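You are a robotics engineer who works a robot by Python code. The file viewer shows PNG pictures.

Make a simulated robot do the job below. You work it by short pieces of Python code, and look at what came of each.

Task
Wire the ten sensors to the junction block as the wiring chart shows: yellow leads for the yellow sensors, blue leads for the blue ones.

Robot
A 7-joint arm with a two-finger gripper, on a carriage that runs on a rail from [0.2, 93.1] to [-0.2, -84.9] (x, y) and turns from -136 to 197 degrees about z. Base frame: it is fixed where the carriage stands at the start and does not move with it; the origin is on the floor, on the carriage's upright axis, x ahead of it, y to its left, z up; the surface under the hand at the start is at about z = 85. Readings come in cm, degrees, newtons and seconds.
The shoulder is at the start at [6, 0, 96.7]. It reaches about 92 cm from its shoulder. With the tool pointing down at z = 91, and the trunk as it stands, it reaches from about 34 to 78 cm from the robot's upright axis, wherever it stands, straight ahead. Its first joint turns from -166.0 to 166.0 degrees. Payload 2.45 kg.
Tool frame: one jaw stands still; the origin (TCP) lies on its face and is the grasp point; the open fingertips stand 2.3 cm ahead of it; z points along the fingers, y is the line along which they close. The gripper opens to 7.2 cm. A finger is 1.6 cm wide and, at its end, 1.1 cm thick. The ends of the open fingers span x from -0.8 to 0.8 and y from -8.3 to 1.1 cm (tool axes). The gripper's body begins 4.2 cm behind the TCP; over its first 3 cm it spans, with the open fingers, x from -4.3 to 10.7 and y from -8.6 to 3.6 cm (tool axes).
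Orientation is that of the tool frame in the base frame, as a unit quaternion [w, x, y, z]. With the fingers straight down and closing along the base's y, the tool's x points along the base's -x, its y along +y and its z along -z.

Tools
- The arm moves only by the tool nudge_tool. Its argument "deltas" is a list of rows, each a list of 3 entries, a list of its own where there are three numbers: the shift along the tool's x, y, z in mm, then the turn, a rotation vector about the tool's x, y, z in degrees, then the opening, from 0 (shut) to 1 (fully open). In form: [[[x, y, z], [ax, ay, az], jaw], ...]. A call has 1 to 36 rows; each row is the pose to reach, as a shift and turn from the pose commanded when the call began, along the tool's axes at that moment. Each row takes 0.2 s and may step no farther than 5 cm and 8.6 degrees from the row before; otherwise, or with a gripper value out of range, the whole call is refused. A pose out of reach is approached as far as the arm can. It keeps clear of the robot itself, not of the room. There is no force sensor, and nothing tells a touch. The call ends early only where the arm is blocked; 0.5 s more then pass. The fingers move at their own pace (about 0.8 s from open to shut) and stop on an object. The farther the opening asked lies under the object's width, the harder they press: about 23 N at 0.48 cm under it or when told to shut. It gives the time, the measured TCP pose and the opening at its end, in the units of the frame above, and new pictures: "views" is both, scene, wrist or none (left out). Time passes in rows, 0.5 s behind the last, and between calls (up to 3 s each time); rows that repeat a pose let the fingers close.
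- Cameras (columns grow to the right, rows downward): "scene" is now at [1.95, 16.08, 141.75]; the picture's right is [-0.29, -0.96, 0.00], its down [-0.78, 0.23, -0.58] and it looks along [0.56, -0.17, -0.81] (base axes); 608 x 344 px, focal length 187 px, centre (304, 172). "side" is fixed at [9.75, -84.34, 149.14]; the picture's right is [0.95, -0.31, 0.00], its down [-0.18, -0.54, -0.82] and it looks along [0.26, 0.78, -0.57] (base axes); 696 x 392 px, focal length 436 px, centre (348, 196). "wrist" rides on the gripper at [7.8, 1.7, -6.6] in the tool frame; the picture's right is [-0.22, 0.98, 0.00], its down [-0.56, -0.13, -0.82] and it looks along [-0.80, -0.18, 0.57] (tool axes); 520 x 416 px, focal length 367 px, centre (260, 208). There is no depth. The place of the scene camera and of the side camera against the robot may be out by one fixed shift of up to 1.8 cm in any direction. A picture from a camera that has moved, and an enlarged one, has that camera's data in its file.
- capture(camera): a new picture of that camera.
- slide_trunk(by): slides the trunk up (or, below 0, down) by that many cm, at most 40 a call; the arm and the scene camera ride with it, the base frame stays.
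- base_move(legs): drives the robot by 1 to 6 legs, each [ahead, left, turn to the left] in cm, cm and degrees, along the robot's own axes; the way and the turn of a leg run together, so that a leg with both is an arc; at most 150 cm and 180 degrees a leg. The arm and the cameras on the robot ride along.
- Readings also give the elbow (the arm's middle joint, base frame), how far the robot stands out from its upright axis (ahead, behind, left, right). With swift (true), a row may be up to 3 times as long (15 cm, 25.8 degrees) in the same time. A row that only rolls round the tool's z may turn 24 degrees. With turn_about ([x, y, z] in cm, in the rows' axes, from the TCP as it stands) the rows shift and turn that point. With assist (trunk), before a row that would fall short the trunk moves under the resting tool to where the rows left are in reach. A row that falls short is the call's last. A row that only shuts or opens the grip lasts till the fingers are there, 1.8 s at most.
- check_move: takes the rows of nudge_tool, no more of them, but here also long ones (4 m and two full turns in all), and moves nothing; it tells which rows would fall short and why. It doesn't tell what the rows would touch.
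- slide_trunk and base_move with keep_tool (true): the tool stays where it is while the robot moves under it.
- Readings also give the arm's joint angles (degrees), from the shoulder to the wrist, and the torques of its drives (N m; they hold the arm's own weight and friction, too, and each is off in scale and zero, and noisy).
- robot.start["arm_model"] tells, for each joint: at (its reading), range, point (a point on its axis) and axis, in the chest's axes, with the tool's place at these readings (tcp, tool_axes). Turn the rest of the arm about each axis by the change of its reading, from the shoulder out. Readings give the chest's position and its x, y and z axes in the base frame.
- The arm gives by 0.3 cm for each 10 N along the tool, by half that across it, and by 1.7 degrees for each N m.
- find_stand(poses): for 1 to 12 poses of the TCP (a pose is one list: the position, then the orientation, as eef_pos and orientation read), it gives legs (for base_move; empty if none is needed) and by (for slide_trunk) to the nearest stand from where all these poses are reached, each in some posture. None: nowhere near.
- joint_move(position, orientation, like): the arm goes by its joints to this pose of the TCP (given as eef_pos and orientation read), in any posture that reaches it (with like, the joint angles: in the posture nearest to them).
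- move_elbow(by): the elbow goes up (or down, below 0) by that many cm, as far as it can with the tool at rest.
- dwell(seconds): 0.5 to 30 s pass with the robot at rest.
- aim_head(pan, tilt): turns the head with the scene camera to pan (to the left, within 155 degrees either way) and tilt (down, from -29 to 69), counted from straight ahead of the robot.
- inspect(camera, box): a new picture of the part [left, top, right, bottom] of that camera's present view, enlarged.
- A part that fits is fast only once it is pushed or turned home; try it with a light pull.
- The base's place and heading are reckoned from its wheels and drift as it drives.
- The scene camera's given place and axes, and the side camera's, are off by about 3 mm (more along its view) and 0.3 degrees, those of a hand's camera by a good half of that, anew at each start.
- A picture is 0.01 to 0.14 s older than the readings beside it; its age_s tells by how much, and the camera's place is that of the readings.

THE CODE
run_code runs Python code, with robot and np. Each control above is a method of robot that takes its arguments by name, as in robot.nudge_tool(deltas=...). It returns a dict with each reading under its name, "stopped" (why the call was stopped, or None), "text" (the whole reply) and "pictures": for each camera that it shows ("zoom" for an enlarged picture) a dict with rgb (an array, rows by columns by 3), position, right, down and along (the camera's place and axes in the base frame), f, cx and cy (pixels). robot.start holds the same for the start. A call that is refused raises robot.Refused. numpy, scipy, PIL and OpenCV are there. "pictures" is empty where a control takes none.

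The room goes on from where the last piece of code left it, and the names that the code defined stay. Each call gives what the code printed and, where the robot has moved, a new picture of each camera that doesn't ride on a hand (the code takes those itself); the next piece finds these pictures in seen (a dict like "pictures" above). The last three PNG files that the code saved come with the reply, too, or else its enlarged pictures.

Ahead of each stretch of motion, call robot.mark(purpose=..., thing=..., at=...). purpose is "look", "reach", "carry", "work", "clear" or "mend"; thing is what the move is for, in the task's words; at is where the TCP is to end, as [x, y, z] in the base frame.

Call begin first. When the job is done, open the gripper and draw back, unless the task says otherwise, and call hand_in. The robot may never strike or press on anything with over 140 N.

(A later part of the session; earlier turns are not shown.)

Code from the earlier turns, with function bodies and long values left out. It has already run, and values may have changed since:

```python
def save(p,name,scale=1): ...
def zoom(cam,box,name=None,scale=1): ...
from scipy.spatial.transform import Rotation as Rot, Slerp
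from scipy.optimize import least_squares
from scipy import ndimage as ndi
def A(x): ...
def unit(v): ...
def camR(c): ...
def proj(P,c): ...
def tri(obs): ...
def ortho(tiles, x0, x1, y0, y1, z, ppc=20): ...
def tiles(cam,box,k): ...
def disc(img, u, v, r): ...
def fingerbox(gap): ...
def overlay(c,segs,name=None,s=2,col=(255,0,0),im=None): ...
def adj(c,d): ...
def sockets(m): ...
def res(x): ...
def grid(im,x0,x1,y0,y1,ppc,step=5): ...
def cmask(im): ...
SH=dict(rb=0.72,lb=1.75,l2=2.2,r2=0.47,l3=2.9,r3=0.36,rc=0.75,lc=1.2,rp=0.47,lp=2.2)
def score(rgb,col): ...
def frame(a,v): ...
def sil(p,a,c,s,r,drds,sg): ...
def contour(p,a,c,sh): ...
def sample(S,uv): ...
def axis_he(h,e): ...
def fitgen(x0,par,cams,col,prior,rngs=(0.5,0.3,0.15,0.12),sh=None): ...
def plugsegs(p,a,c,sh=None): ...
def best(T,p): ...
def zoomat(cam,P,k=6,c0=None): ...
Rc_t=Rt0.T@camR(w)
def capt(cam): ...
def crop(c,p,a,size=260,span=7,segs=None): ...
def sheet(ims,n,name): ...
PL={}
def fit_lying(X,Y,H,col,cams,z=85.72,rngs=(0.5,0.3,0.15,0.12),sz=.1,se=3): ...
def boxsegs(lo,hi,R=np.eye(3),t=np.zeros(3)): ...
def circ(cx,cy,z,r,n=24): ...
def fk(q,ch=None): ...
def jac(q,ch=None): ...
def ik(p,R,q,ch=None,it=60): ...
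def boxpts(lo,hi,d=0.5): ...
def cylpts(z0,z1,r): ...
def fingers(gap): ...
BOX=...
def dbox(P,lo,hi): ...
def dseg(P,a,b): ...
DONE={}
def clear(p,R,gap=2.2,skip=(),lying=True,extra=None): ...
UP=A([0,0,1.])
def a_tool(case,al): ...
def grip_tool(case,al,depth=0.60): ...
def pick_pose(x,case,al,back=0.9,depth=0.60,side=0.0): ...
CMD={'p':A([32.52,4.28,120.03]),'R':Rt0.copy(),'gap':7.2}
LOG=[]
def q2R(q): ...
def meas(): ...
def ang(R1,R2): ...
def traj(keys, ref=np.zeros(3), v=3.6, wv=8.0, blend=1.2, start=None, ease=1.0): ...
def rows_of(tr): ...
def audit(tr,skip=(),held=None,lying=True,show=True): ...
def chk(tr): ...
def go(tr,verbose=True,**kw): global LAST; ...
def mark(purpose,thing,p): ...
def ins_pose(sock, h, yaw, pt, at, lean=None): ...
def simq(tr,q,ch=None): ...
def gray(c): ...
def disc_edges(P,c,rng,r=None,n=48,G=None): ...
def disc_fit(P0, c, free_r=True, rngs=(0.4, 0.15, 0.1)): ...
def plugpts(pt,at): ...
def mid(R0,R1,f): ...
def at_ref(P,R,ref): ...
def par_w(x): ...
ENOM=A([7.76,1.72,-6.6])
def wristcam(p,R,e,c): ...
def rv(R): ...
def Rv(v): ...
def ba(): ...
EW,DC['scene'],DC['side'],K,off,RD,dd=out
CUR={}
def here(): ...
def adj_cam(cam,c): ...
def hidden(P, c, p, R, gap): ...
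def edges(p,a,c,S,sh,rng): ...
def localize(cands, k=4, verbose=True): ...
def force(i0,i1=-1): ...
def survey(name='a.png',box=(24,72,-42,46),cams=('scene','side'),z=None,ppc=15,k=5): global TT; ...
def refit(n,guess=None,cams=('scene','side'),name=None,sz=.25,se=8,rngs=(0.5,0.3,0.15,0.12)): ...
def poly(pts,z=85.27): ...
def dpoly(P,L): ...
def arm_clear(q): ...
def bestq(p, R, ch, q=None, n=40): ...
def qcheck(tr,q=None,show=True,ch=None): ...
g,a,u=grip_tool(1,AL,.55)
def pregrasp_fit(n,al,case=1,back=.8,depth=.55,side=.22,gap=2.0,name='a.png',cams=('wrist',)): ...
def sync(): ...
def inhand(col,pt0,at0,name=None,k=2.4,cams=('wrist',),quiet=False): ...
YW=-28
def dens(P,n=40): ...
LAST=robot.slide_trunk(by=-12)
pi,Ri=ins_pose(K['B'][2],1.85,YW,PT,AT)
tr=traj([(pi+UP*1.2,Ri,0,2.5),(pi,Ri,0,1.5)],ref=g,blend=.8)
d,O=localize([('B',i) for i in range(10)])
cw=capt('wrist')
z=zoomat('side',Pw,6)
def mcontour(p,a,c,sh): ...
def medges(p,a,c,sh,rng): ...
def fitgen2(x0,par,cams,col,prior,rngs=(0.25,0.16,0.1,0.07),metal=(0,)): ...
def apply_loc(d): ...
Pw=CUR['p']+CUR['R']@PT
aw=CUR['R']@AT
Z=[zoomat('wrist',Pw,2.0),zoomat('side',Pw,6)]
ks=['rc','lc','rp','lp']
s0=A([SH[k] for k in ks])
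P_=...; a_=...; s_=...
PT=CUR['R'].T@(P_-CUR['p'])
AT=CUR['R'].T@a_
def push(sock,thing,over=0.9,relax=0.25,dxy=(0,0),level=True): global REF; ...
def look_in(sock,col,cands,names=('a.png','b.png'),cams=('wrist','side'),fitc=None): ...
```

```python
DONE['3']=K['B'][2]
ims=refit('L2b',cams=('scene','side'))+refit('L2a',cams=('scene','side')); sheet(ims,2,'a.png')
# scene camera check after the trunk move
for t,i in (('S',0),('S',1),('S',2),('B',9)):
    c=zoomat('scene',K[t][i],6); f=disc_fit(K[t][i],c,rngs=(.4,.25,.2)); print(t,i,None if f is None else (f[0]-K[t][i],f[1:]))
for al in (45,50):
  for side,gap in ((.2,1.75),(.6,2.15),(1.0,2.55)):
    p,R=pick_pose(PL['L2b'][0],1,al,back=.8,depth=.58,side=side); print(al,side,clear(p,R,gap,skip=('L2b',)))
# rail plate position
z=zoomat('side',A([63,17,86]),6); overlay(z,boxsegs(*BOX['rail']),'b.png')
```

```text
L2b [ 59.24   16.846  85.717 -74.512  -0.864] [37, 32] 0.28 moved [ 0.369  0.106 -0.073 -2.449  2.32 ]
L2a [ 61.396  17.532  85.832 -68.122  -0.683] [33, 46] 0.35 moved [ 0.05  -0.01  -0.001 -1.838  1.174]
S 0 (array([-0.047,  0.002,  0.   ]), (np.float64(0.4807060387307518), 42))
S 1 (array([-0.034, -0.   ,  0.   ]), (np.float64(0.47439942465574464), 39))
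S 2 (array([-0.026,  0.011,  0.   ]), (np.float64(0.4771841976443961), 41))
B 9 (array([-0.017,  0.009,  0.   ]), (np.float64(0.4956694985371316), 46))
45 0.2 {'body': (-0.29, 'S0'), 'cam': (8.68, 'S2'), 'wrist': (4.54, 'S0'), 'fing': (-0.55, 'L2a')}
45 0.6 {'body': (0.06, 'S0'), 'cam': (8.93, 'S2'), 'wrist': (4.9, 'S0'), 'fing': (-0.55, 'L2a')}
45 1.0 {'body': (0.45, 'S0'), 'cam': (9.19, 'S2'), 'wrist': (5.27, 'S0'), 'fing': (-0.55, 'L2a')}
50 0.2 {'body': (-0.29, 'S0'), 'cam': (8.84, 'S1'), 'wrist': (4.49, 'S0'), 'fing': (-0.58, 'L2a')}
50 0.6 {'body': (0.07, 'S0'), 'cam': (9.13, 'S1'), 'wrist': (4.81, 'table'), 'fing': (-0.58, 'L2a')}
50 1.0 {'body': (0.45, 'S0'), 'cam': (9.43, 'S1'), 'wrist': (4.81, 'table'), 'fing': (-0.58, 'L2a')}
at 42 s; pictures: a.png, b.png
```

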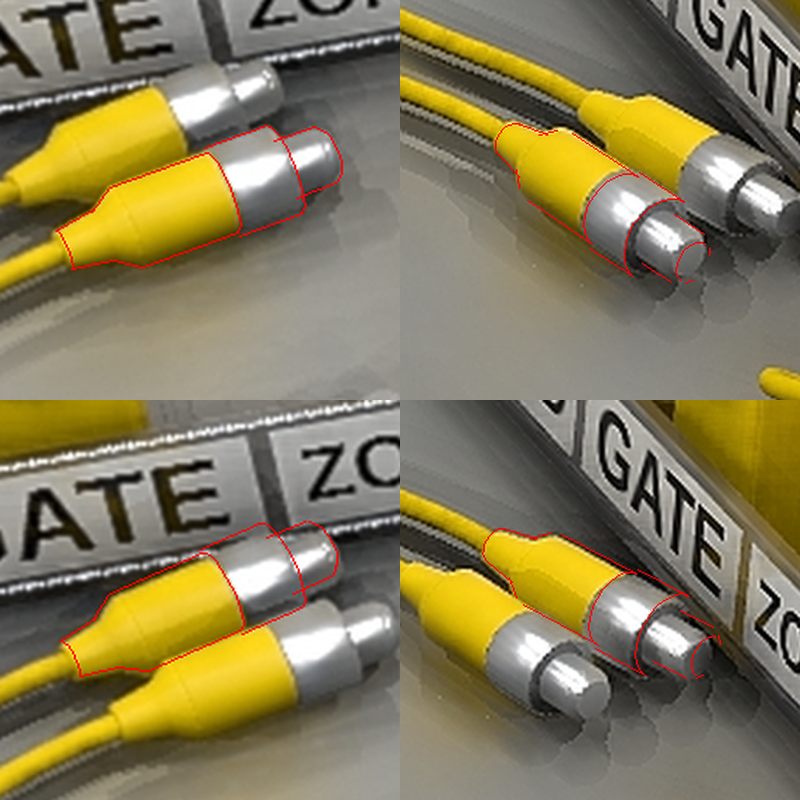

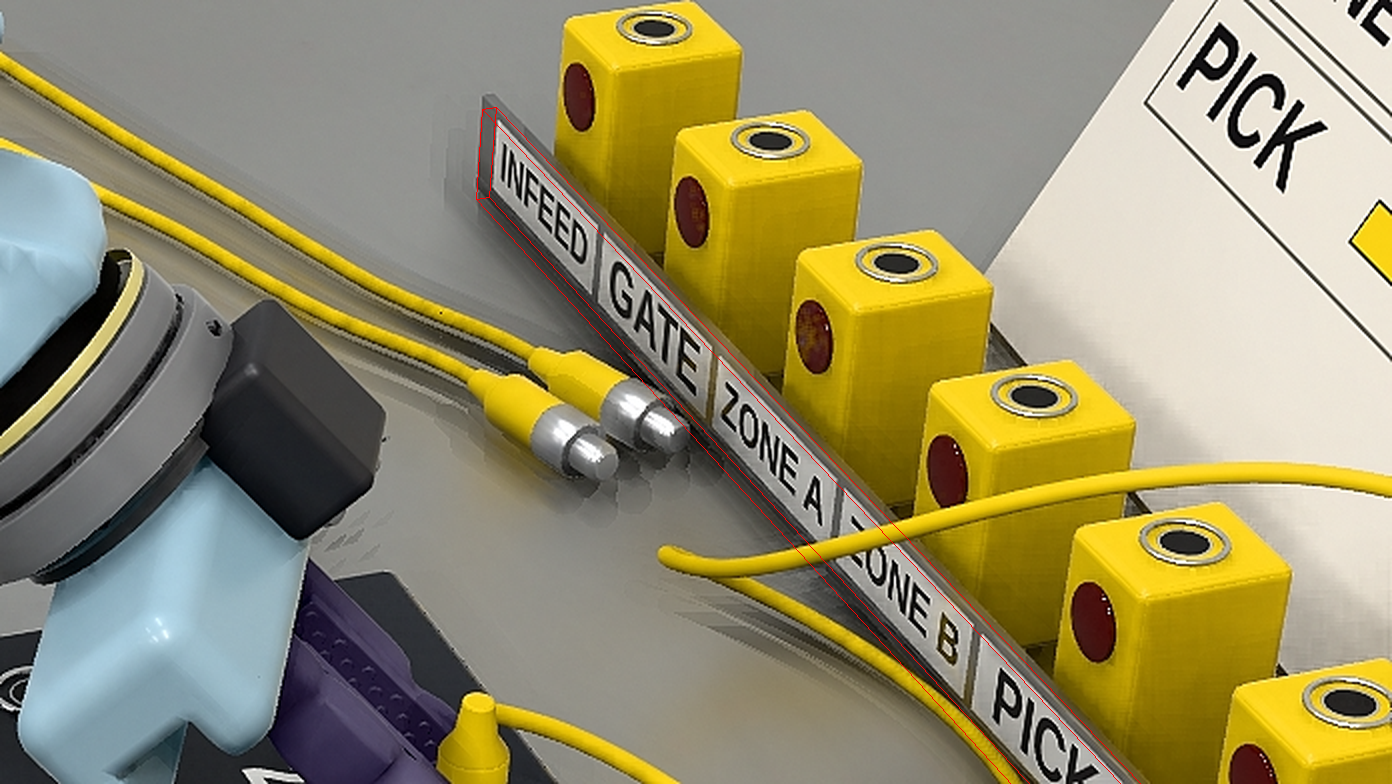

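```python
BOX['rail']=((63.15,-38.9,85),(63.5,30.7,87.75))
def leave(back=3.5,gap=2.2,up=0.8):
    p_,R_=CMD['p'],CMD['R']; k1=p_+R_[:,1]*.32+UP*.2
    return [(p_,R_,gap)],[(k1,R_,gap,.6),(k1-R_[:,2]*back+UP*up,R_,gap,2.5)],(p_,R_,gap)
AL=50; BACK=.6; GAP=2.8
g,a,u=grip_tool(1,AL,.55)
pg,Rg=pick_pose(PL['L2b'][0],1,AL,back=BACK,depth=.55,side=1.3); pre=pg+UP*2.6
print(clear(pg,Rg,GAP,skip=('L2b',)))
o,ks,st=leave(); Rm_=mid(CMD['R'],Rg,.55)
tr=o+traj(ks+[(at_ref([50,10,99],Rm_,g),Rm_,GAP),(pre+UP*3.5+A([-1.5,1,0]),Rg,GAP),(pre,Rg,GAP,2.2)],ref=g,start=st)
audit(tr[3:]); qcheck(tr); chk(tr)
```

```text
{'body': (0.7, 'rail'), 'cam': (9.67, 'S1'), 'wrist': (4.84, 'table'), 'fing': (-0.5, 'L2a')}
24 rows, max step [2.9 7.7] {'body': (0.74, 'S0', 23), 'cam': (3.08, 'block', 0), 'wrist': (6.41, 'S0', 23), 'fing': (0.89, '3', 0)}
end q [ -14.   40.   33.   85. -101.  117.  -85.] margin [129.  78.  99.  11.  63.  44.  74.] dq [ 3.  4.  2.  3. 11.  7. 13.] ikerr 0.01 min|q6| 27.0 arm clear 7.7 elbow [ 33.   9. 114.]
every row is in reach
at 42 s; pictures: scene, side
```

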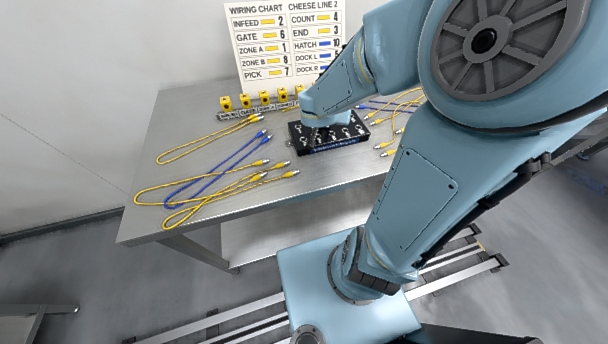

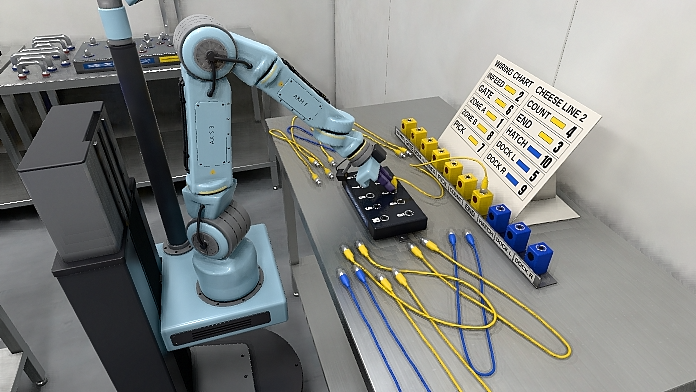

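```python
def release(thing,back=3.5,gap=2.2,up=0.8,extra=None):
    o,ks,st=leave(back,gap,up); tr=o+traj(ks+(extra or []),start=st,blend=.7,ease=.6)
    mark('clear',thing,tr[-1][0]); go(tr)
release('yellow lead, plug in socket 3')
tr=traj([(at_ref([50,10,99],Rm_,g),Rm_,GAP),(pre+UP*3.5+A([-1.5,1,0]),Rg,GAP),(pre,Rg,GAP,2.2)],ref=g); audit(tr)
mark('reach','yellow lead for COUNT, first plug',pg); go(tr)
pg,Rg=pregrasp_fit('L2b',AL,back=BACK,side=1.3,gap=GAP); ims=refit('L2a',cams=('wrist',),sz=.1)
save(zoomat('side',A([57,-4,92]),4),'b.png',2)
```

```text
t 43.4 err [ 0.13 -0.17 -0.06] [ 0.21 -0.09 -0.17] gap 2.2 q [33.2, -6.9, 39.4, 134.6, -65.9, 26.7, 78.3] tau [-0.39, -4.95, -1.34, -8.22, -0.38, -0.29, -0.08]
23 rows, max step [1.9 7.9] {'body': (0.74, 'S0', 22), 'cam': (4.46, 'block', 0), 'wrist': (6.41, 'S0', 22), 'fing': (1.22, 'L2a', 22)}
t 48.3 err [ 0.23 -0.18  0.19] [ 0.02  0.2  -0.07] gap 2.79 q [-13.8, 39.8, 32.4, 85.0, -100.7, 116.9, -85.4] tau [-0.07, -23.05, 2.7, -7.03, -0.67, -0.15, 0.14]
reading-cmd [ 0.236 -0.13   0.189]
L2b [ 59.106  16.912  86.115 -74.484  -1.671] [44] 0.5 moved [-0.134  0.066  0.398  0.028 -0.807]
L2a [ 61.337  17.493  85.539 -72.387   1.363] [22] 0.4 moved [-0.059 -0.04  -0.293 -4.265  2.047]
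at 48 s; pictures: scene, side, a.png, b.png
```

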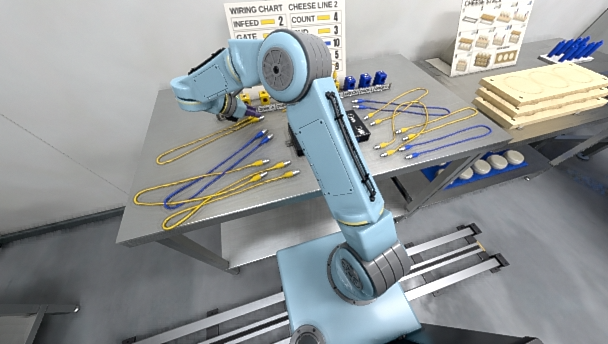

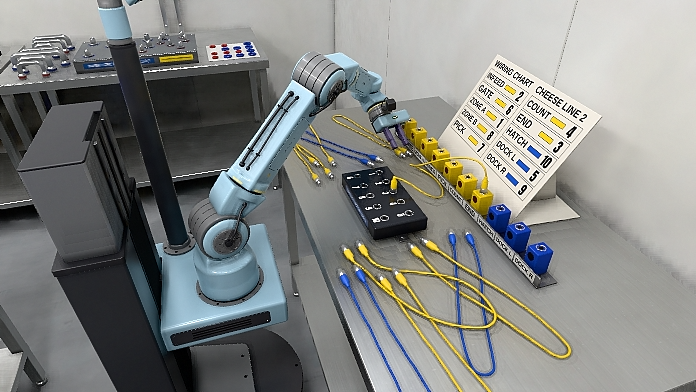

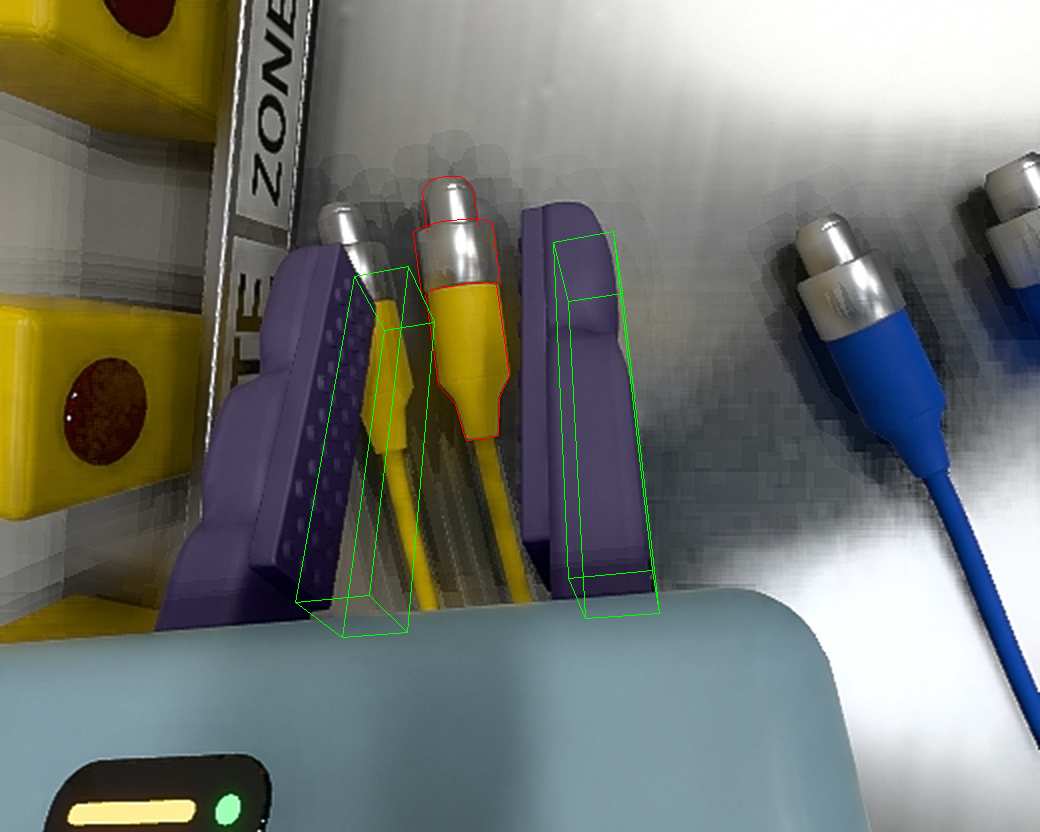

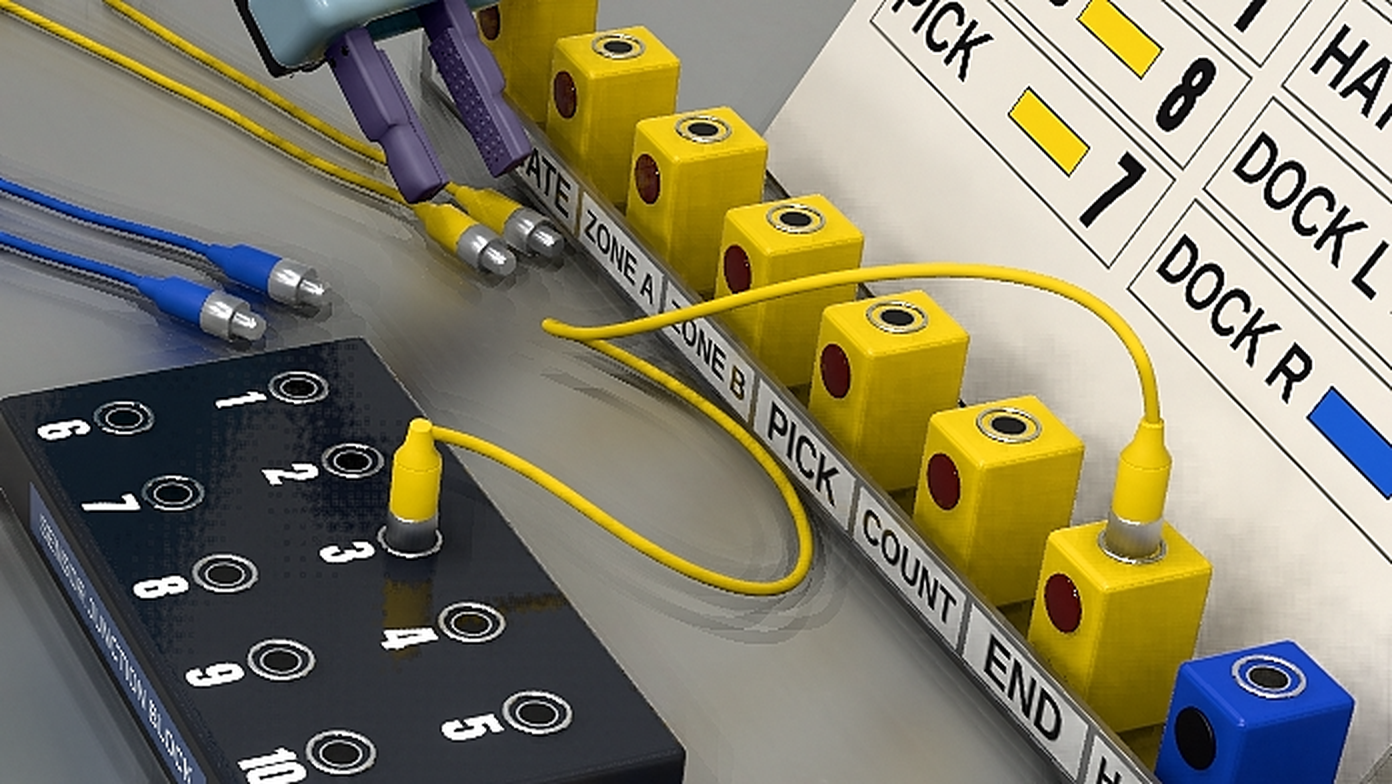

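```python
r=robot.capture(camera='wrist'); print({k:v for k,v in r.items() if k!='pictures'}); print(r['pictures']['wrist']['position']-CUR['raw']['position'])
def here():
    pm,Rm=meas(); rw=robot.capture(camera='wrist')['pictures']['wrist']; R2=camR(rw)@Rc_t.T; R=mid(Rm,R2,.5); p2=rw['position']-R@ENOM
    pr=(pm+p2)/2; CUR.update(p=pr,R=mid(CMD['R'],R,.7) if ang(R,CMD['R'])<.5 else R,raw=rw,pr=pr); return CUR['p'],CUR['R']
here(); ZP=85.77
def refit(n,guess=None,cams=('scene','side'),name=None,sz=.04,se=2,rngs=(0.45,0.3,0.15,0.1),z=None):
    z=z or ZP; col=PL[n][1]; x0=PL[n][0].copy() if guess is None else A([guess[0],guess[1],z,guess[2],0]); x0[2]=z; x0[4]=-1.5
    Z=[zoomat(c,x0[:3]-axis_he(x0[3],0)*.4,6 if c!='wrist' else float(np.clip(np.linalg.norm(x0[:3]-capt('wrist')['position'])/6,1.2,6))) for c in cams]
    def par(x): return x[:3],axis_he(x[3],x[4]),SH
    pri=lambda x:A([(x[2]-z)/sz,(x[4]+1.5)/se])*(3 if 'wrist' in cams else 1)
    x,nn,md=fitgen(x0,par,Z,col,pri,rngs=rngs)
    if cams[0]=='wrist': x,nn,md=fitgen2(x,par,Z,col,pri,rngs=(.12,.08))
    print(n,x,nn,round(md,2),'moved',x-PL[n][0]); PL[n]=(x,col)
    ims=[crop(c,x[:3],axis_he(x[3],x[4]),400) for c in Z]
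    if name: sheet(ims,len(ims),name)
    return ims
ims=refit('L2b',cams=('wrist','side'))+refit('L2a',(61.4,17.5,-68),cams=('wrist','side'))
z=zoomat('side',CUR['p'],6); ims.append(crop(z,CUR['p'],np.zeros(3),400,9,fingerbox(GAP)@CUR['R'].T+CUR['p']))
sheet(ims,2,'a.png')
```

```text
{'stopped': None, 'text': 'taken', 'taken': ''}
[0. 0. 0.]
L2b [ 59.174  16.937  85.628 -74.059  -6.382] [48, 35, 37] 0.52 moved [ 0.069  0.024 -0.486  0.425 -4.712]
L2a [ 61.284  17.528  85.754 -70.496  -1.431] [23, 46, 29] 0.57 moved [-0.053  0.036  0.216  1.891 -2.795]
at 48 s; pictures: a.png
```

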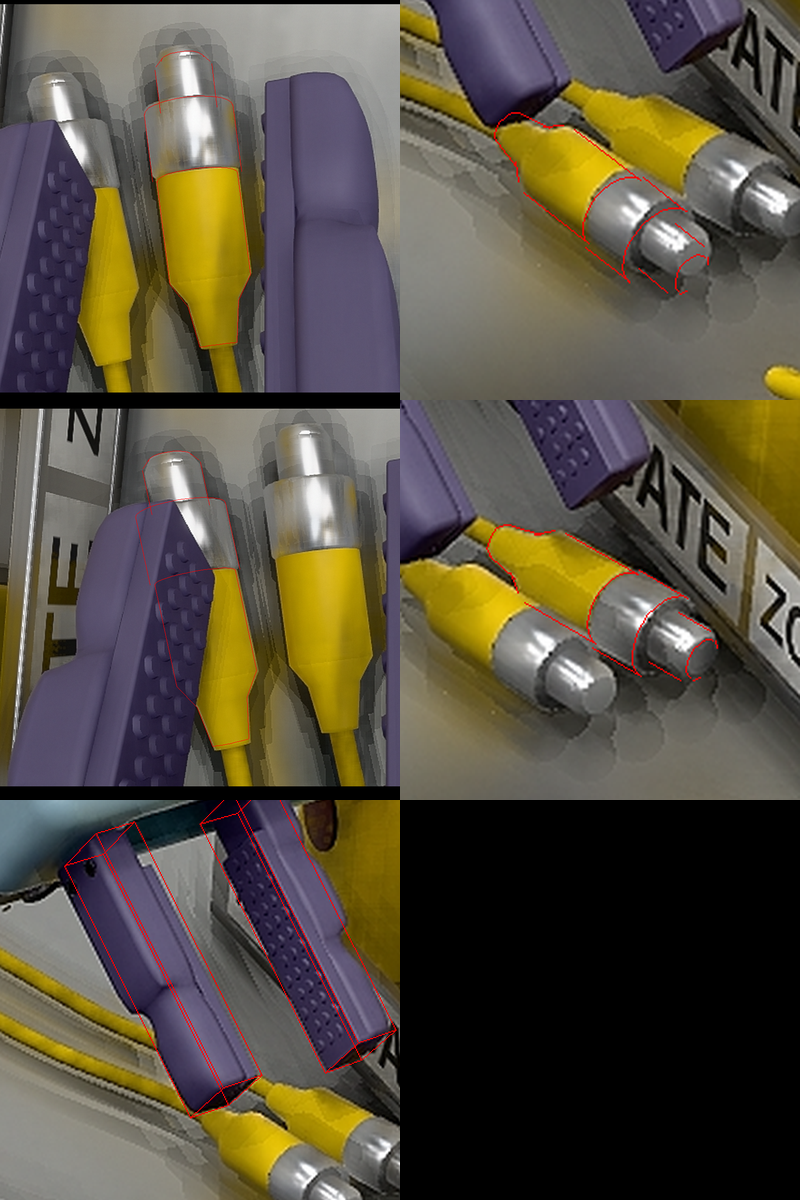

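```python
sync(); x=PL['L2b'][0].copy(); x[2]=ZP
pg,Rg=pick_pose(x,1,AL,back=BACK,depth=.56,side=1.36); p1=pg+UP*.8
print(clear(p1,Rg,GAP,skip=('L2b',)),clear(pg,Rg,2.05,skip=('L2b',)))
tr=traj([(p1+UP*.7,Rg,GAP,1.3),(p1,Rg,GAP,.7)],blend=.5)+[(p1,Rg,GAP),(p1,Rg,1.72)]
go(tr); here(); print(CUR['p']-CMD['p'])
cw=capt('wrist'); z=zoomat('wrist',CUR['p']+CUR['R']@g,1.8); save(z,'a.png',2)
```

```text
{'body': (0.9, 'S0'), 'cam': (10.31, 'S1'), 'wrist': (5.69, 'table'), 'fing': (-0.32, 'L2a')} {'body': (0.75, 'rail'), 'cam': (9.78, 'S1'), 'wrist': (4.89, 'table'), 'fing': (0.31, 'L2a')}
t 49.7 err [-0.18  0.12 -0.07] [ 0.01 -0.18 -0.16] gap 1.7 q [-13.6, 40.9, 33.1, 87.3, -100.6, 114.9, -81.3] tau [-0.22, -23.13, 2.61, -7.32, -0.69, -0.03, 0.05]
[-0.113  0.101 -0.036]
at 50 s; pictures: scene, side, a.png
```

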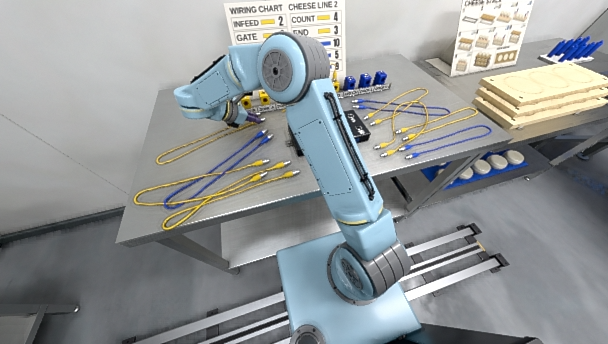

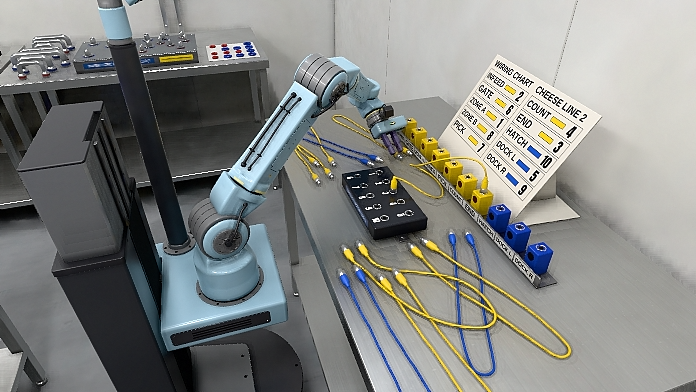

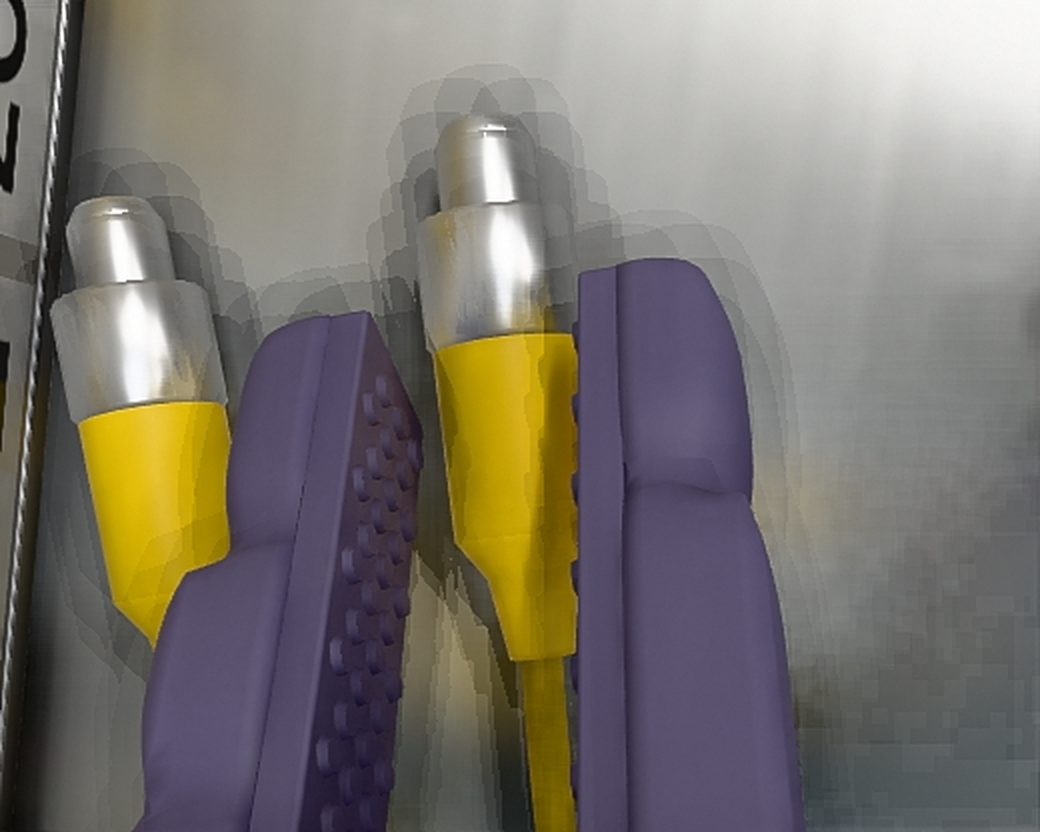

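```python
P0=CUR['p']+CUR['R']@(g+a*BACK)-UP*.8
refit('L2b',(P0[0],P0[1],-74),cams=('wrist',)); x=PL['L2b'][0].copy(); x[2]=ZP
print('plug in tool',CUR['R'].T@(x[:3]-CUR['p']))
sync(); lat=(CUR['R'].T@(x[:3]-CUR['p']))[1]
pg,Rg_=pick_pose(np.r_[x[:3],-74.06,0],1,AL,back=BACK,depth=.56,side=.10); print(pg-CUR['p'])
go([((pg+CMD['p'])/2,Rg,1.72),(pg,Rg,1.72),(pg,Rg,1.72),(pg,Rg,0)]); here(); print(CUR['p']-CMD['p'])
def inhand(col,pt0,at0,name=None,k=2.0,cams=('wrist',),sock=None):
    Pw=CUR['p']+CUR['R']@pt0; Z=[zoomat(c,Pw,k if c=='wrist' else 6) for c in cams]; e1=unit(np.cross(at0,[0,1,0])); e2=np.cross(at0,e1)
    def par(x): return CUR['p']+CUR['R']@x[:3],CUR['R']@unit(at0+e1*x[3]+e2*x[4]),SH
    pri=lambda x:np.r_[(x[:3]-pt0)/A([.1,.04,.1]),x[3]/.03,x[4]/.015]
    x,nn,md=fitgen(np.r_[pt0,0,0],par,Z,col,pri,rngs=(.45,.25))
    x,nn,md=fitgen2(x,par,Z,col,pri,rngs=(.16,.1,.07))
    P_,a_,_=par(x); pt=x[:3]; at=CUR['R'].T@a_
    print('in hand',pt,'vs before',pt-pt0,'tilt',np.degrees(x[3:]),nn,round(md,2), '' if sock is None else ('tip-socket',P_+a_*SH['lp']-sock,'lean',np.degrees(a_[:2])))
    if name:
        ims=[crop(z,P_+a_*.6,a_,640,8,plugsegs(P_,a_,z)+([] if sock is None else list(circ(*sock,RD)))) for z in Z]; sheet(ims,len(ims),name)
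    return pt,at
PT,AT=inhand('y',g+a*BACK+A([0,.07,0]),a,'a.png'); PL.pop('L2b')
# the first lead's arch, in 3D
za=adj_cam('side',zoom('side',[385,130,501,215],'b.png',2)); zb=adj_cam('scene',zoom('scene',[240,75,341,132],'c.png',2))
```

```text
L2b [ 57.942  16.59   85.767 -75.408  -1.687] [31, 24] 0.42 moved [-1.232 -0.347  0.139 -1.349  4.695]
plug in tool [-0.54  -0.857  2.909]
[ 0.092 -0.101 -0.764]
t 51.1 err [ 0.09  0.02 -0.04] [-0.08 -0.11 -0.2 ] gap 1.35 q [-13.5, 41.6, 33.1, 87.7, -100.5, 114.2, -80.2] tau [-0.31, -22.65, 2.55, -7.0, -0.71, -0.02, 0.09]
[ 0.101  0.05  -0.037]
in hand [-0.093 -0.869  2.512] vs before [-0.057 -0.239  0.18 ] tilt [-0.909  3.26 ] [20, 27] 0.78
at 51 s; pictures: scene, side, a.png, b.png, c.png
```

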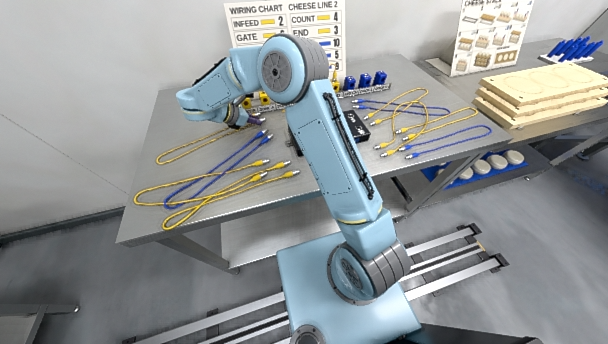

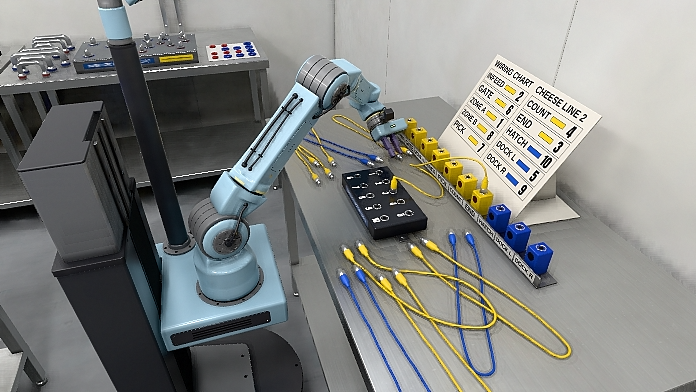

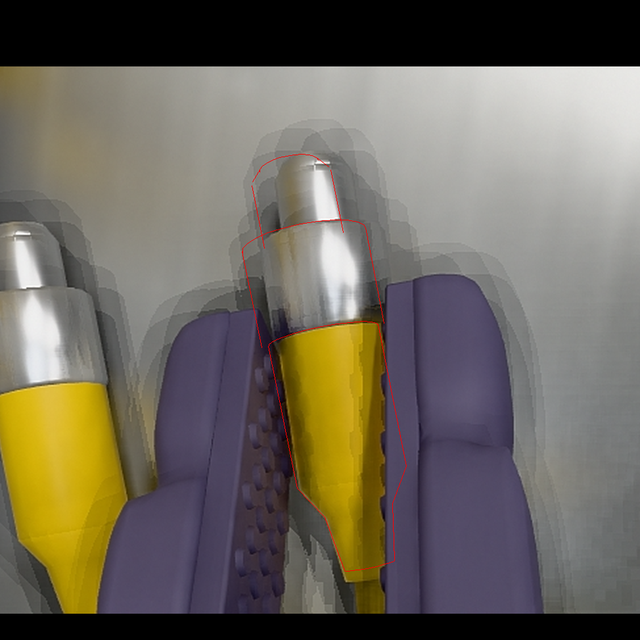

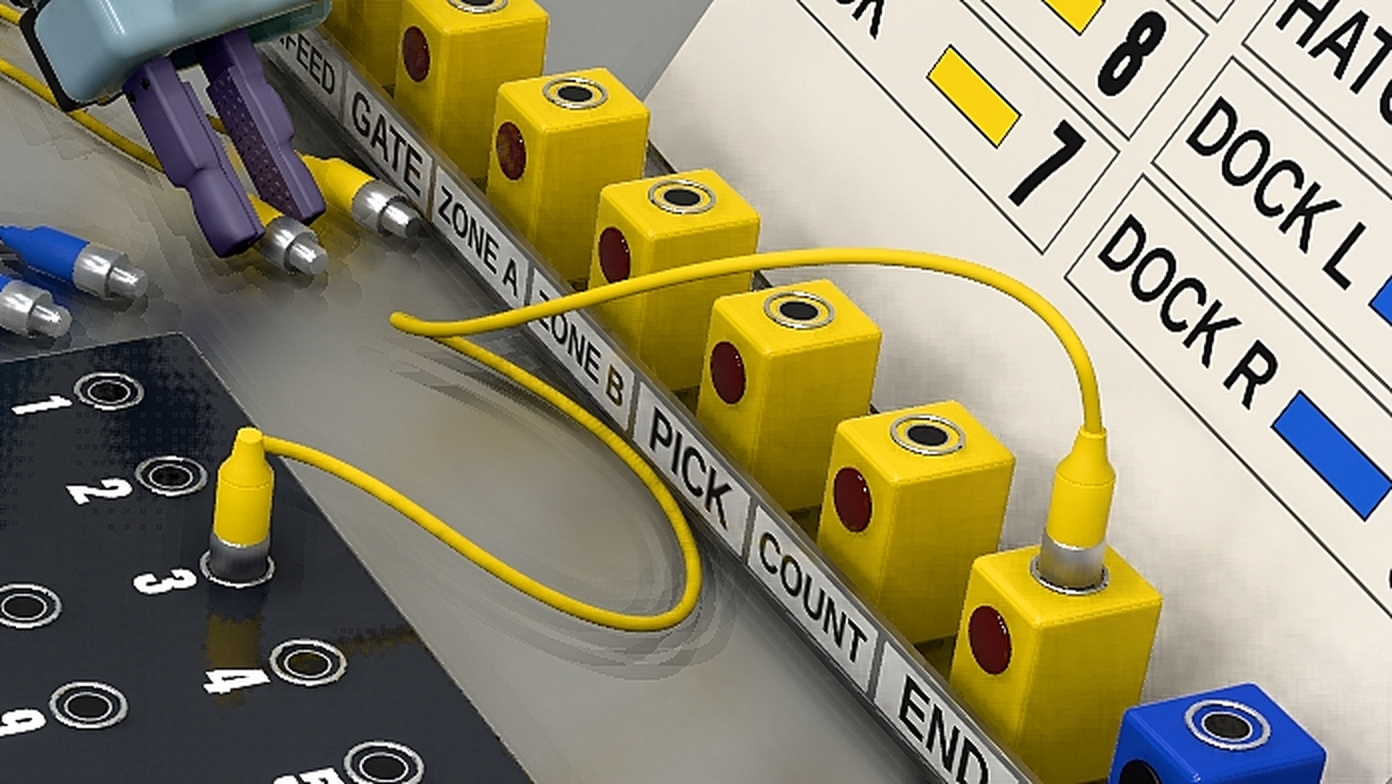

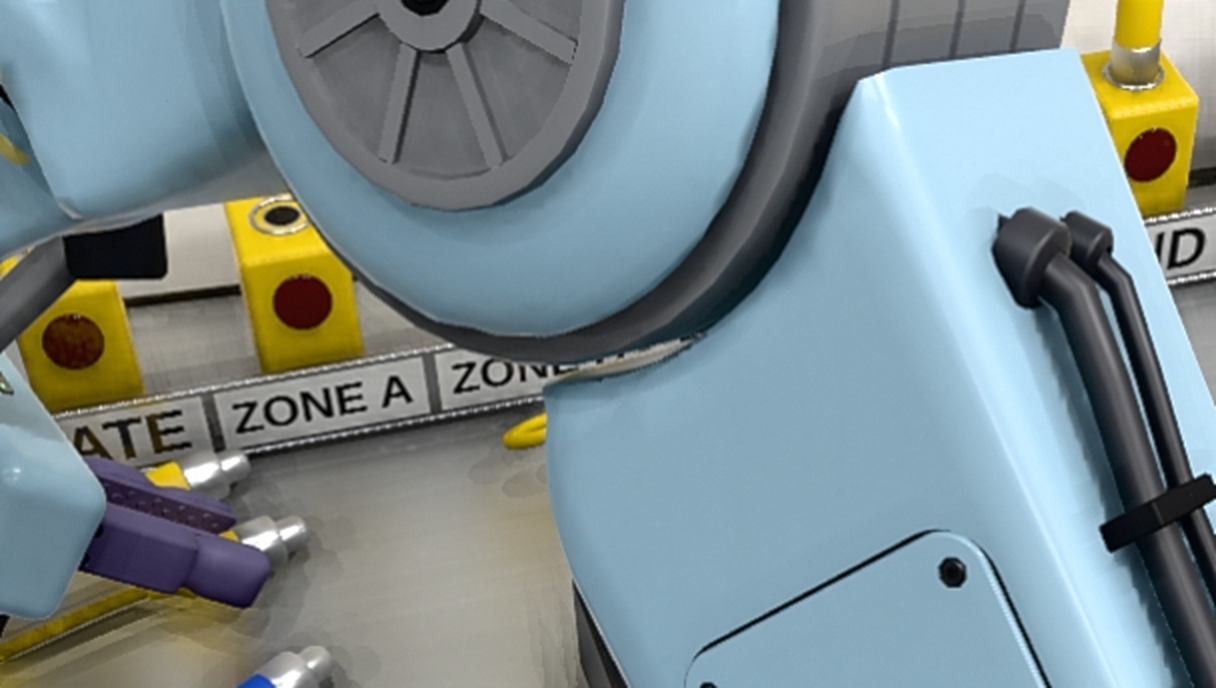

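```python
YC=-0.615
def inhand(col,pt0,at0,name=None,k=2.0,cams=('wrist',),sock=None,first=False):
    pt0=A(pt0).copy(); pt0[1]=YC; at0=unit(at0*A([1,0,1]))
    Pw=CUR['p']+CUR['R']@pt0; Z=[zoomat(c,Pw,k if c=='wrist' else 6) for c in cams]; e1=unit(np.cross(at0,[0,1,0])); e2=A([0,1.,0])
    def par(x): return CUR['p']+CUR['R']@(pt0+at0*x[0]+e1*x[1]+e2*x[2]),CUR['R']@unit(at0+e1*x[3]+e2*x[4]),SH
    # axial place from the colour boundary along the middle of the plug
    c=Z[0]; s=np.arange(-1.0,1.0,.01); a_=CUR['R']@at0; v=frame(a_,c['position']-Pw); S=score(c['rgb'],col)
    pr=np.mean([sample(S,proj(Pw+a_*s[:,None]+.74*(v[0]*np.cos(t)+v[1]*np.sin(t)),c)) for t in(-.5,-.25,0,.25)],0)
    s0=s[(-ndi.gaussian_filter1d(pr,3,order=1,mode='nearest')).argmax()]
    pri=lambda x:A([(x[0]-s0)/.1,x[1]/.03,x[2]/.008,x[3]/.008,x[4]/.003])
    x,nn,md=fitgen2([s0,0,0,0,0],par,Z,col,pri,rngs=(.13,.1,.07))
    P_,a_,_=par(x); pt=CUR['R'].T@(P_-CUR['p']); at=CUR['R'].T@a_
    print('in hand',pt,'axial,depth,lat',x[:3],'tilt',np.degrees(x[3:]),nn,round(md,2), '' if sock is None else ('tip-socket',P_+a_*SH['lp']-sock,'lean',np.degrees(a_[:2])))
    if name:
        ims=[crop(z,P_+a_*.3,a_,640,8,plugsegs(P_,a_,z)+([] if sock is None else list(circ(*sock,RD)))) for z in Z]; sheet(ims,len(ims),name)
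    return pt,at
def lying_prior(back):
    # a plug that lay on the table when the fingers closed
    aw=CUR['R']@a; aw[2]=0; aw=unit(aw)-UP*np.radians(1.5); P=CUR['p']+CUR['R']@(g+a*back); P[2]=ZP
    return CUR['R'].T@(P-CUR['p']),CUR['R'].T@unit(aw)
PT,AT=inhand('y',*lying_prior(BACK),'a.png'); sync()
YW=-18; sock=K['S'][5]
pi,Ri=ins_pose(sock,1.85,YW,PT,AT); print(clear(pi-UP*1.85,Ri,2.2))
R1=mid(Rg,Ri,.15); R2=mid(Rg,Ri,.75)
tr=traj([(CMD['p']+A([-.6,0,2.5]),Rg,0,2.2),(at_ref([56,13,95],R1,g),R1,0),(at_ref([59,1,104],R2,g),R2,0),(pi+A([.8,0,9]),Ri,0),(pi+A([.3,0,3]),Ri,0,2.5),(pi,Ri,0,1.6)],ref=g)
audit(tr); qcheck(tr); chk(tr);
```

```text
in hand [ 0.023 -0.658  2.342] axial,depth,lat [ 0.045  0.004 -0.043] tilt [-0.171 -0.151] [19, 24] 0.41 
{'body': (5.36, 'END'), 'cam': (4.76, 'block'), 'wrist': (9.37, 'S4'), 'fing': (0.68, 'S5')}
26 rows, max step [2.9 7.8] {'body': (0.87, 'S0', 0), 'cam': (5.64, '3', 25), 'wrist': (5.13, 'table', 0), 'fing': (0.94, 'L2a', 0)}
end q [ 33.  24.  40.  97. -60.  41.  42.] margin [130.  77.  98.  50.  64.  48.  90.] dq [3. 3. 2. 4. 3. 5. 7.] ikerr 0.0 min|q6| 41.0 arm clear 7.5 elbow [ 23.  -8. 121.]
every row is in reach
at 51 s; pictures: scene, side, a.png
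```

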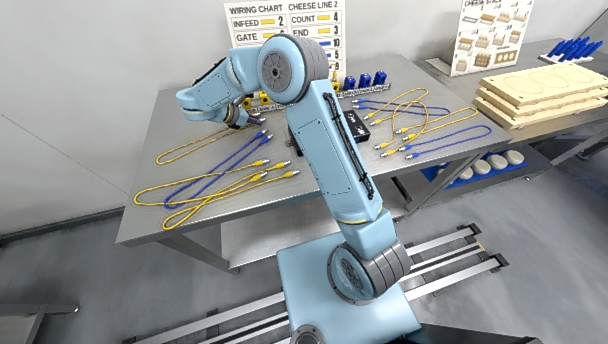

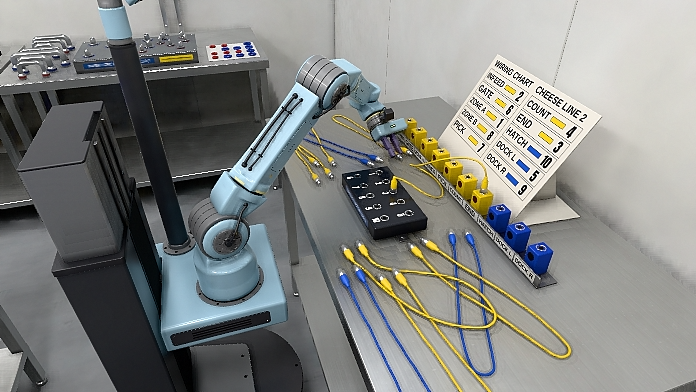

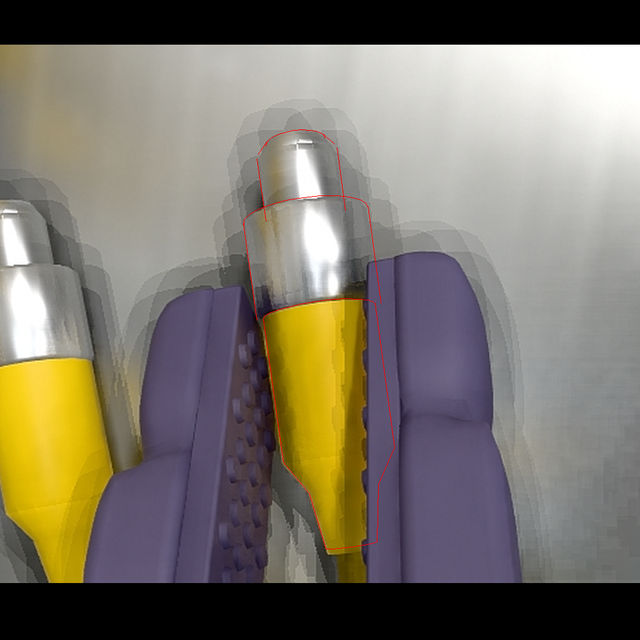

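```python
tr=traj([(CMD['p']+A([-.6,0,2.5]),Rg,0,2.2),(at_ref([56,13,95],R1,g),R1,0),(at_ref([59,1,105],R2,g),R2,0),(pi+A([1.0,0,9.5]),Ri,0)],ref=g)
mark('carry','yellow lead, plug to sensor COUNT',pi); go(tr); here(); print(CUR['p']-CMD['p'])
za=adj_cam('side',zoom('side',[340,100,540,230],'a.png',2)); zb=adj_cam('scene',zoom('scene',[190,60,360,156],'b.png',2)); save(capt('wrist'),'c.png',2)
```

```text
t 55.8 err [-0.25 -0.24 -0.06] [-0.11  0.17  0.02] gap 1.35 q [34.3, 22.4, 44.2, 82.9, -54.0, 56.6, 23.8] tau [-0.68, -17.03, 1.94, -8.88, -0.57, -0.66, -0.06]
[-0.142 -0.205 -0.052]
at 56 s; pictures: scene, side, a.png, b.png, c.png
```

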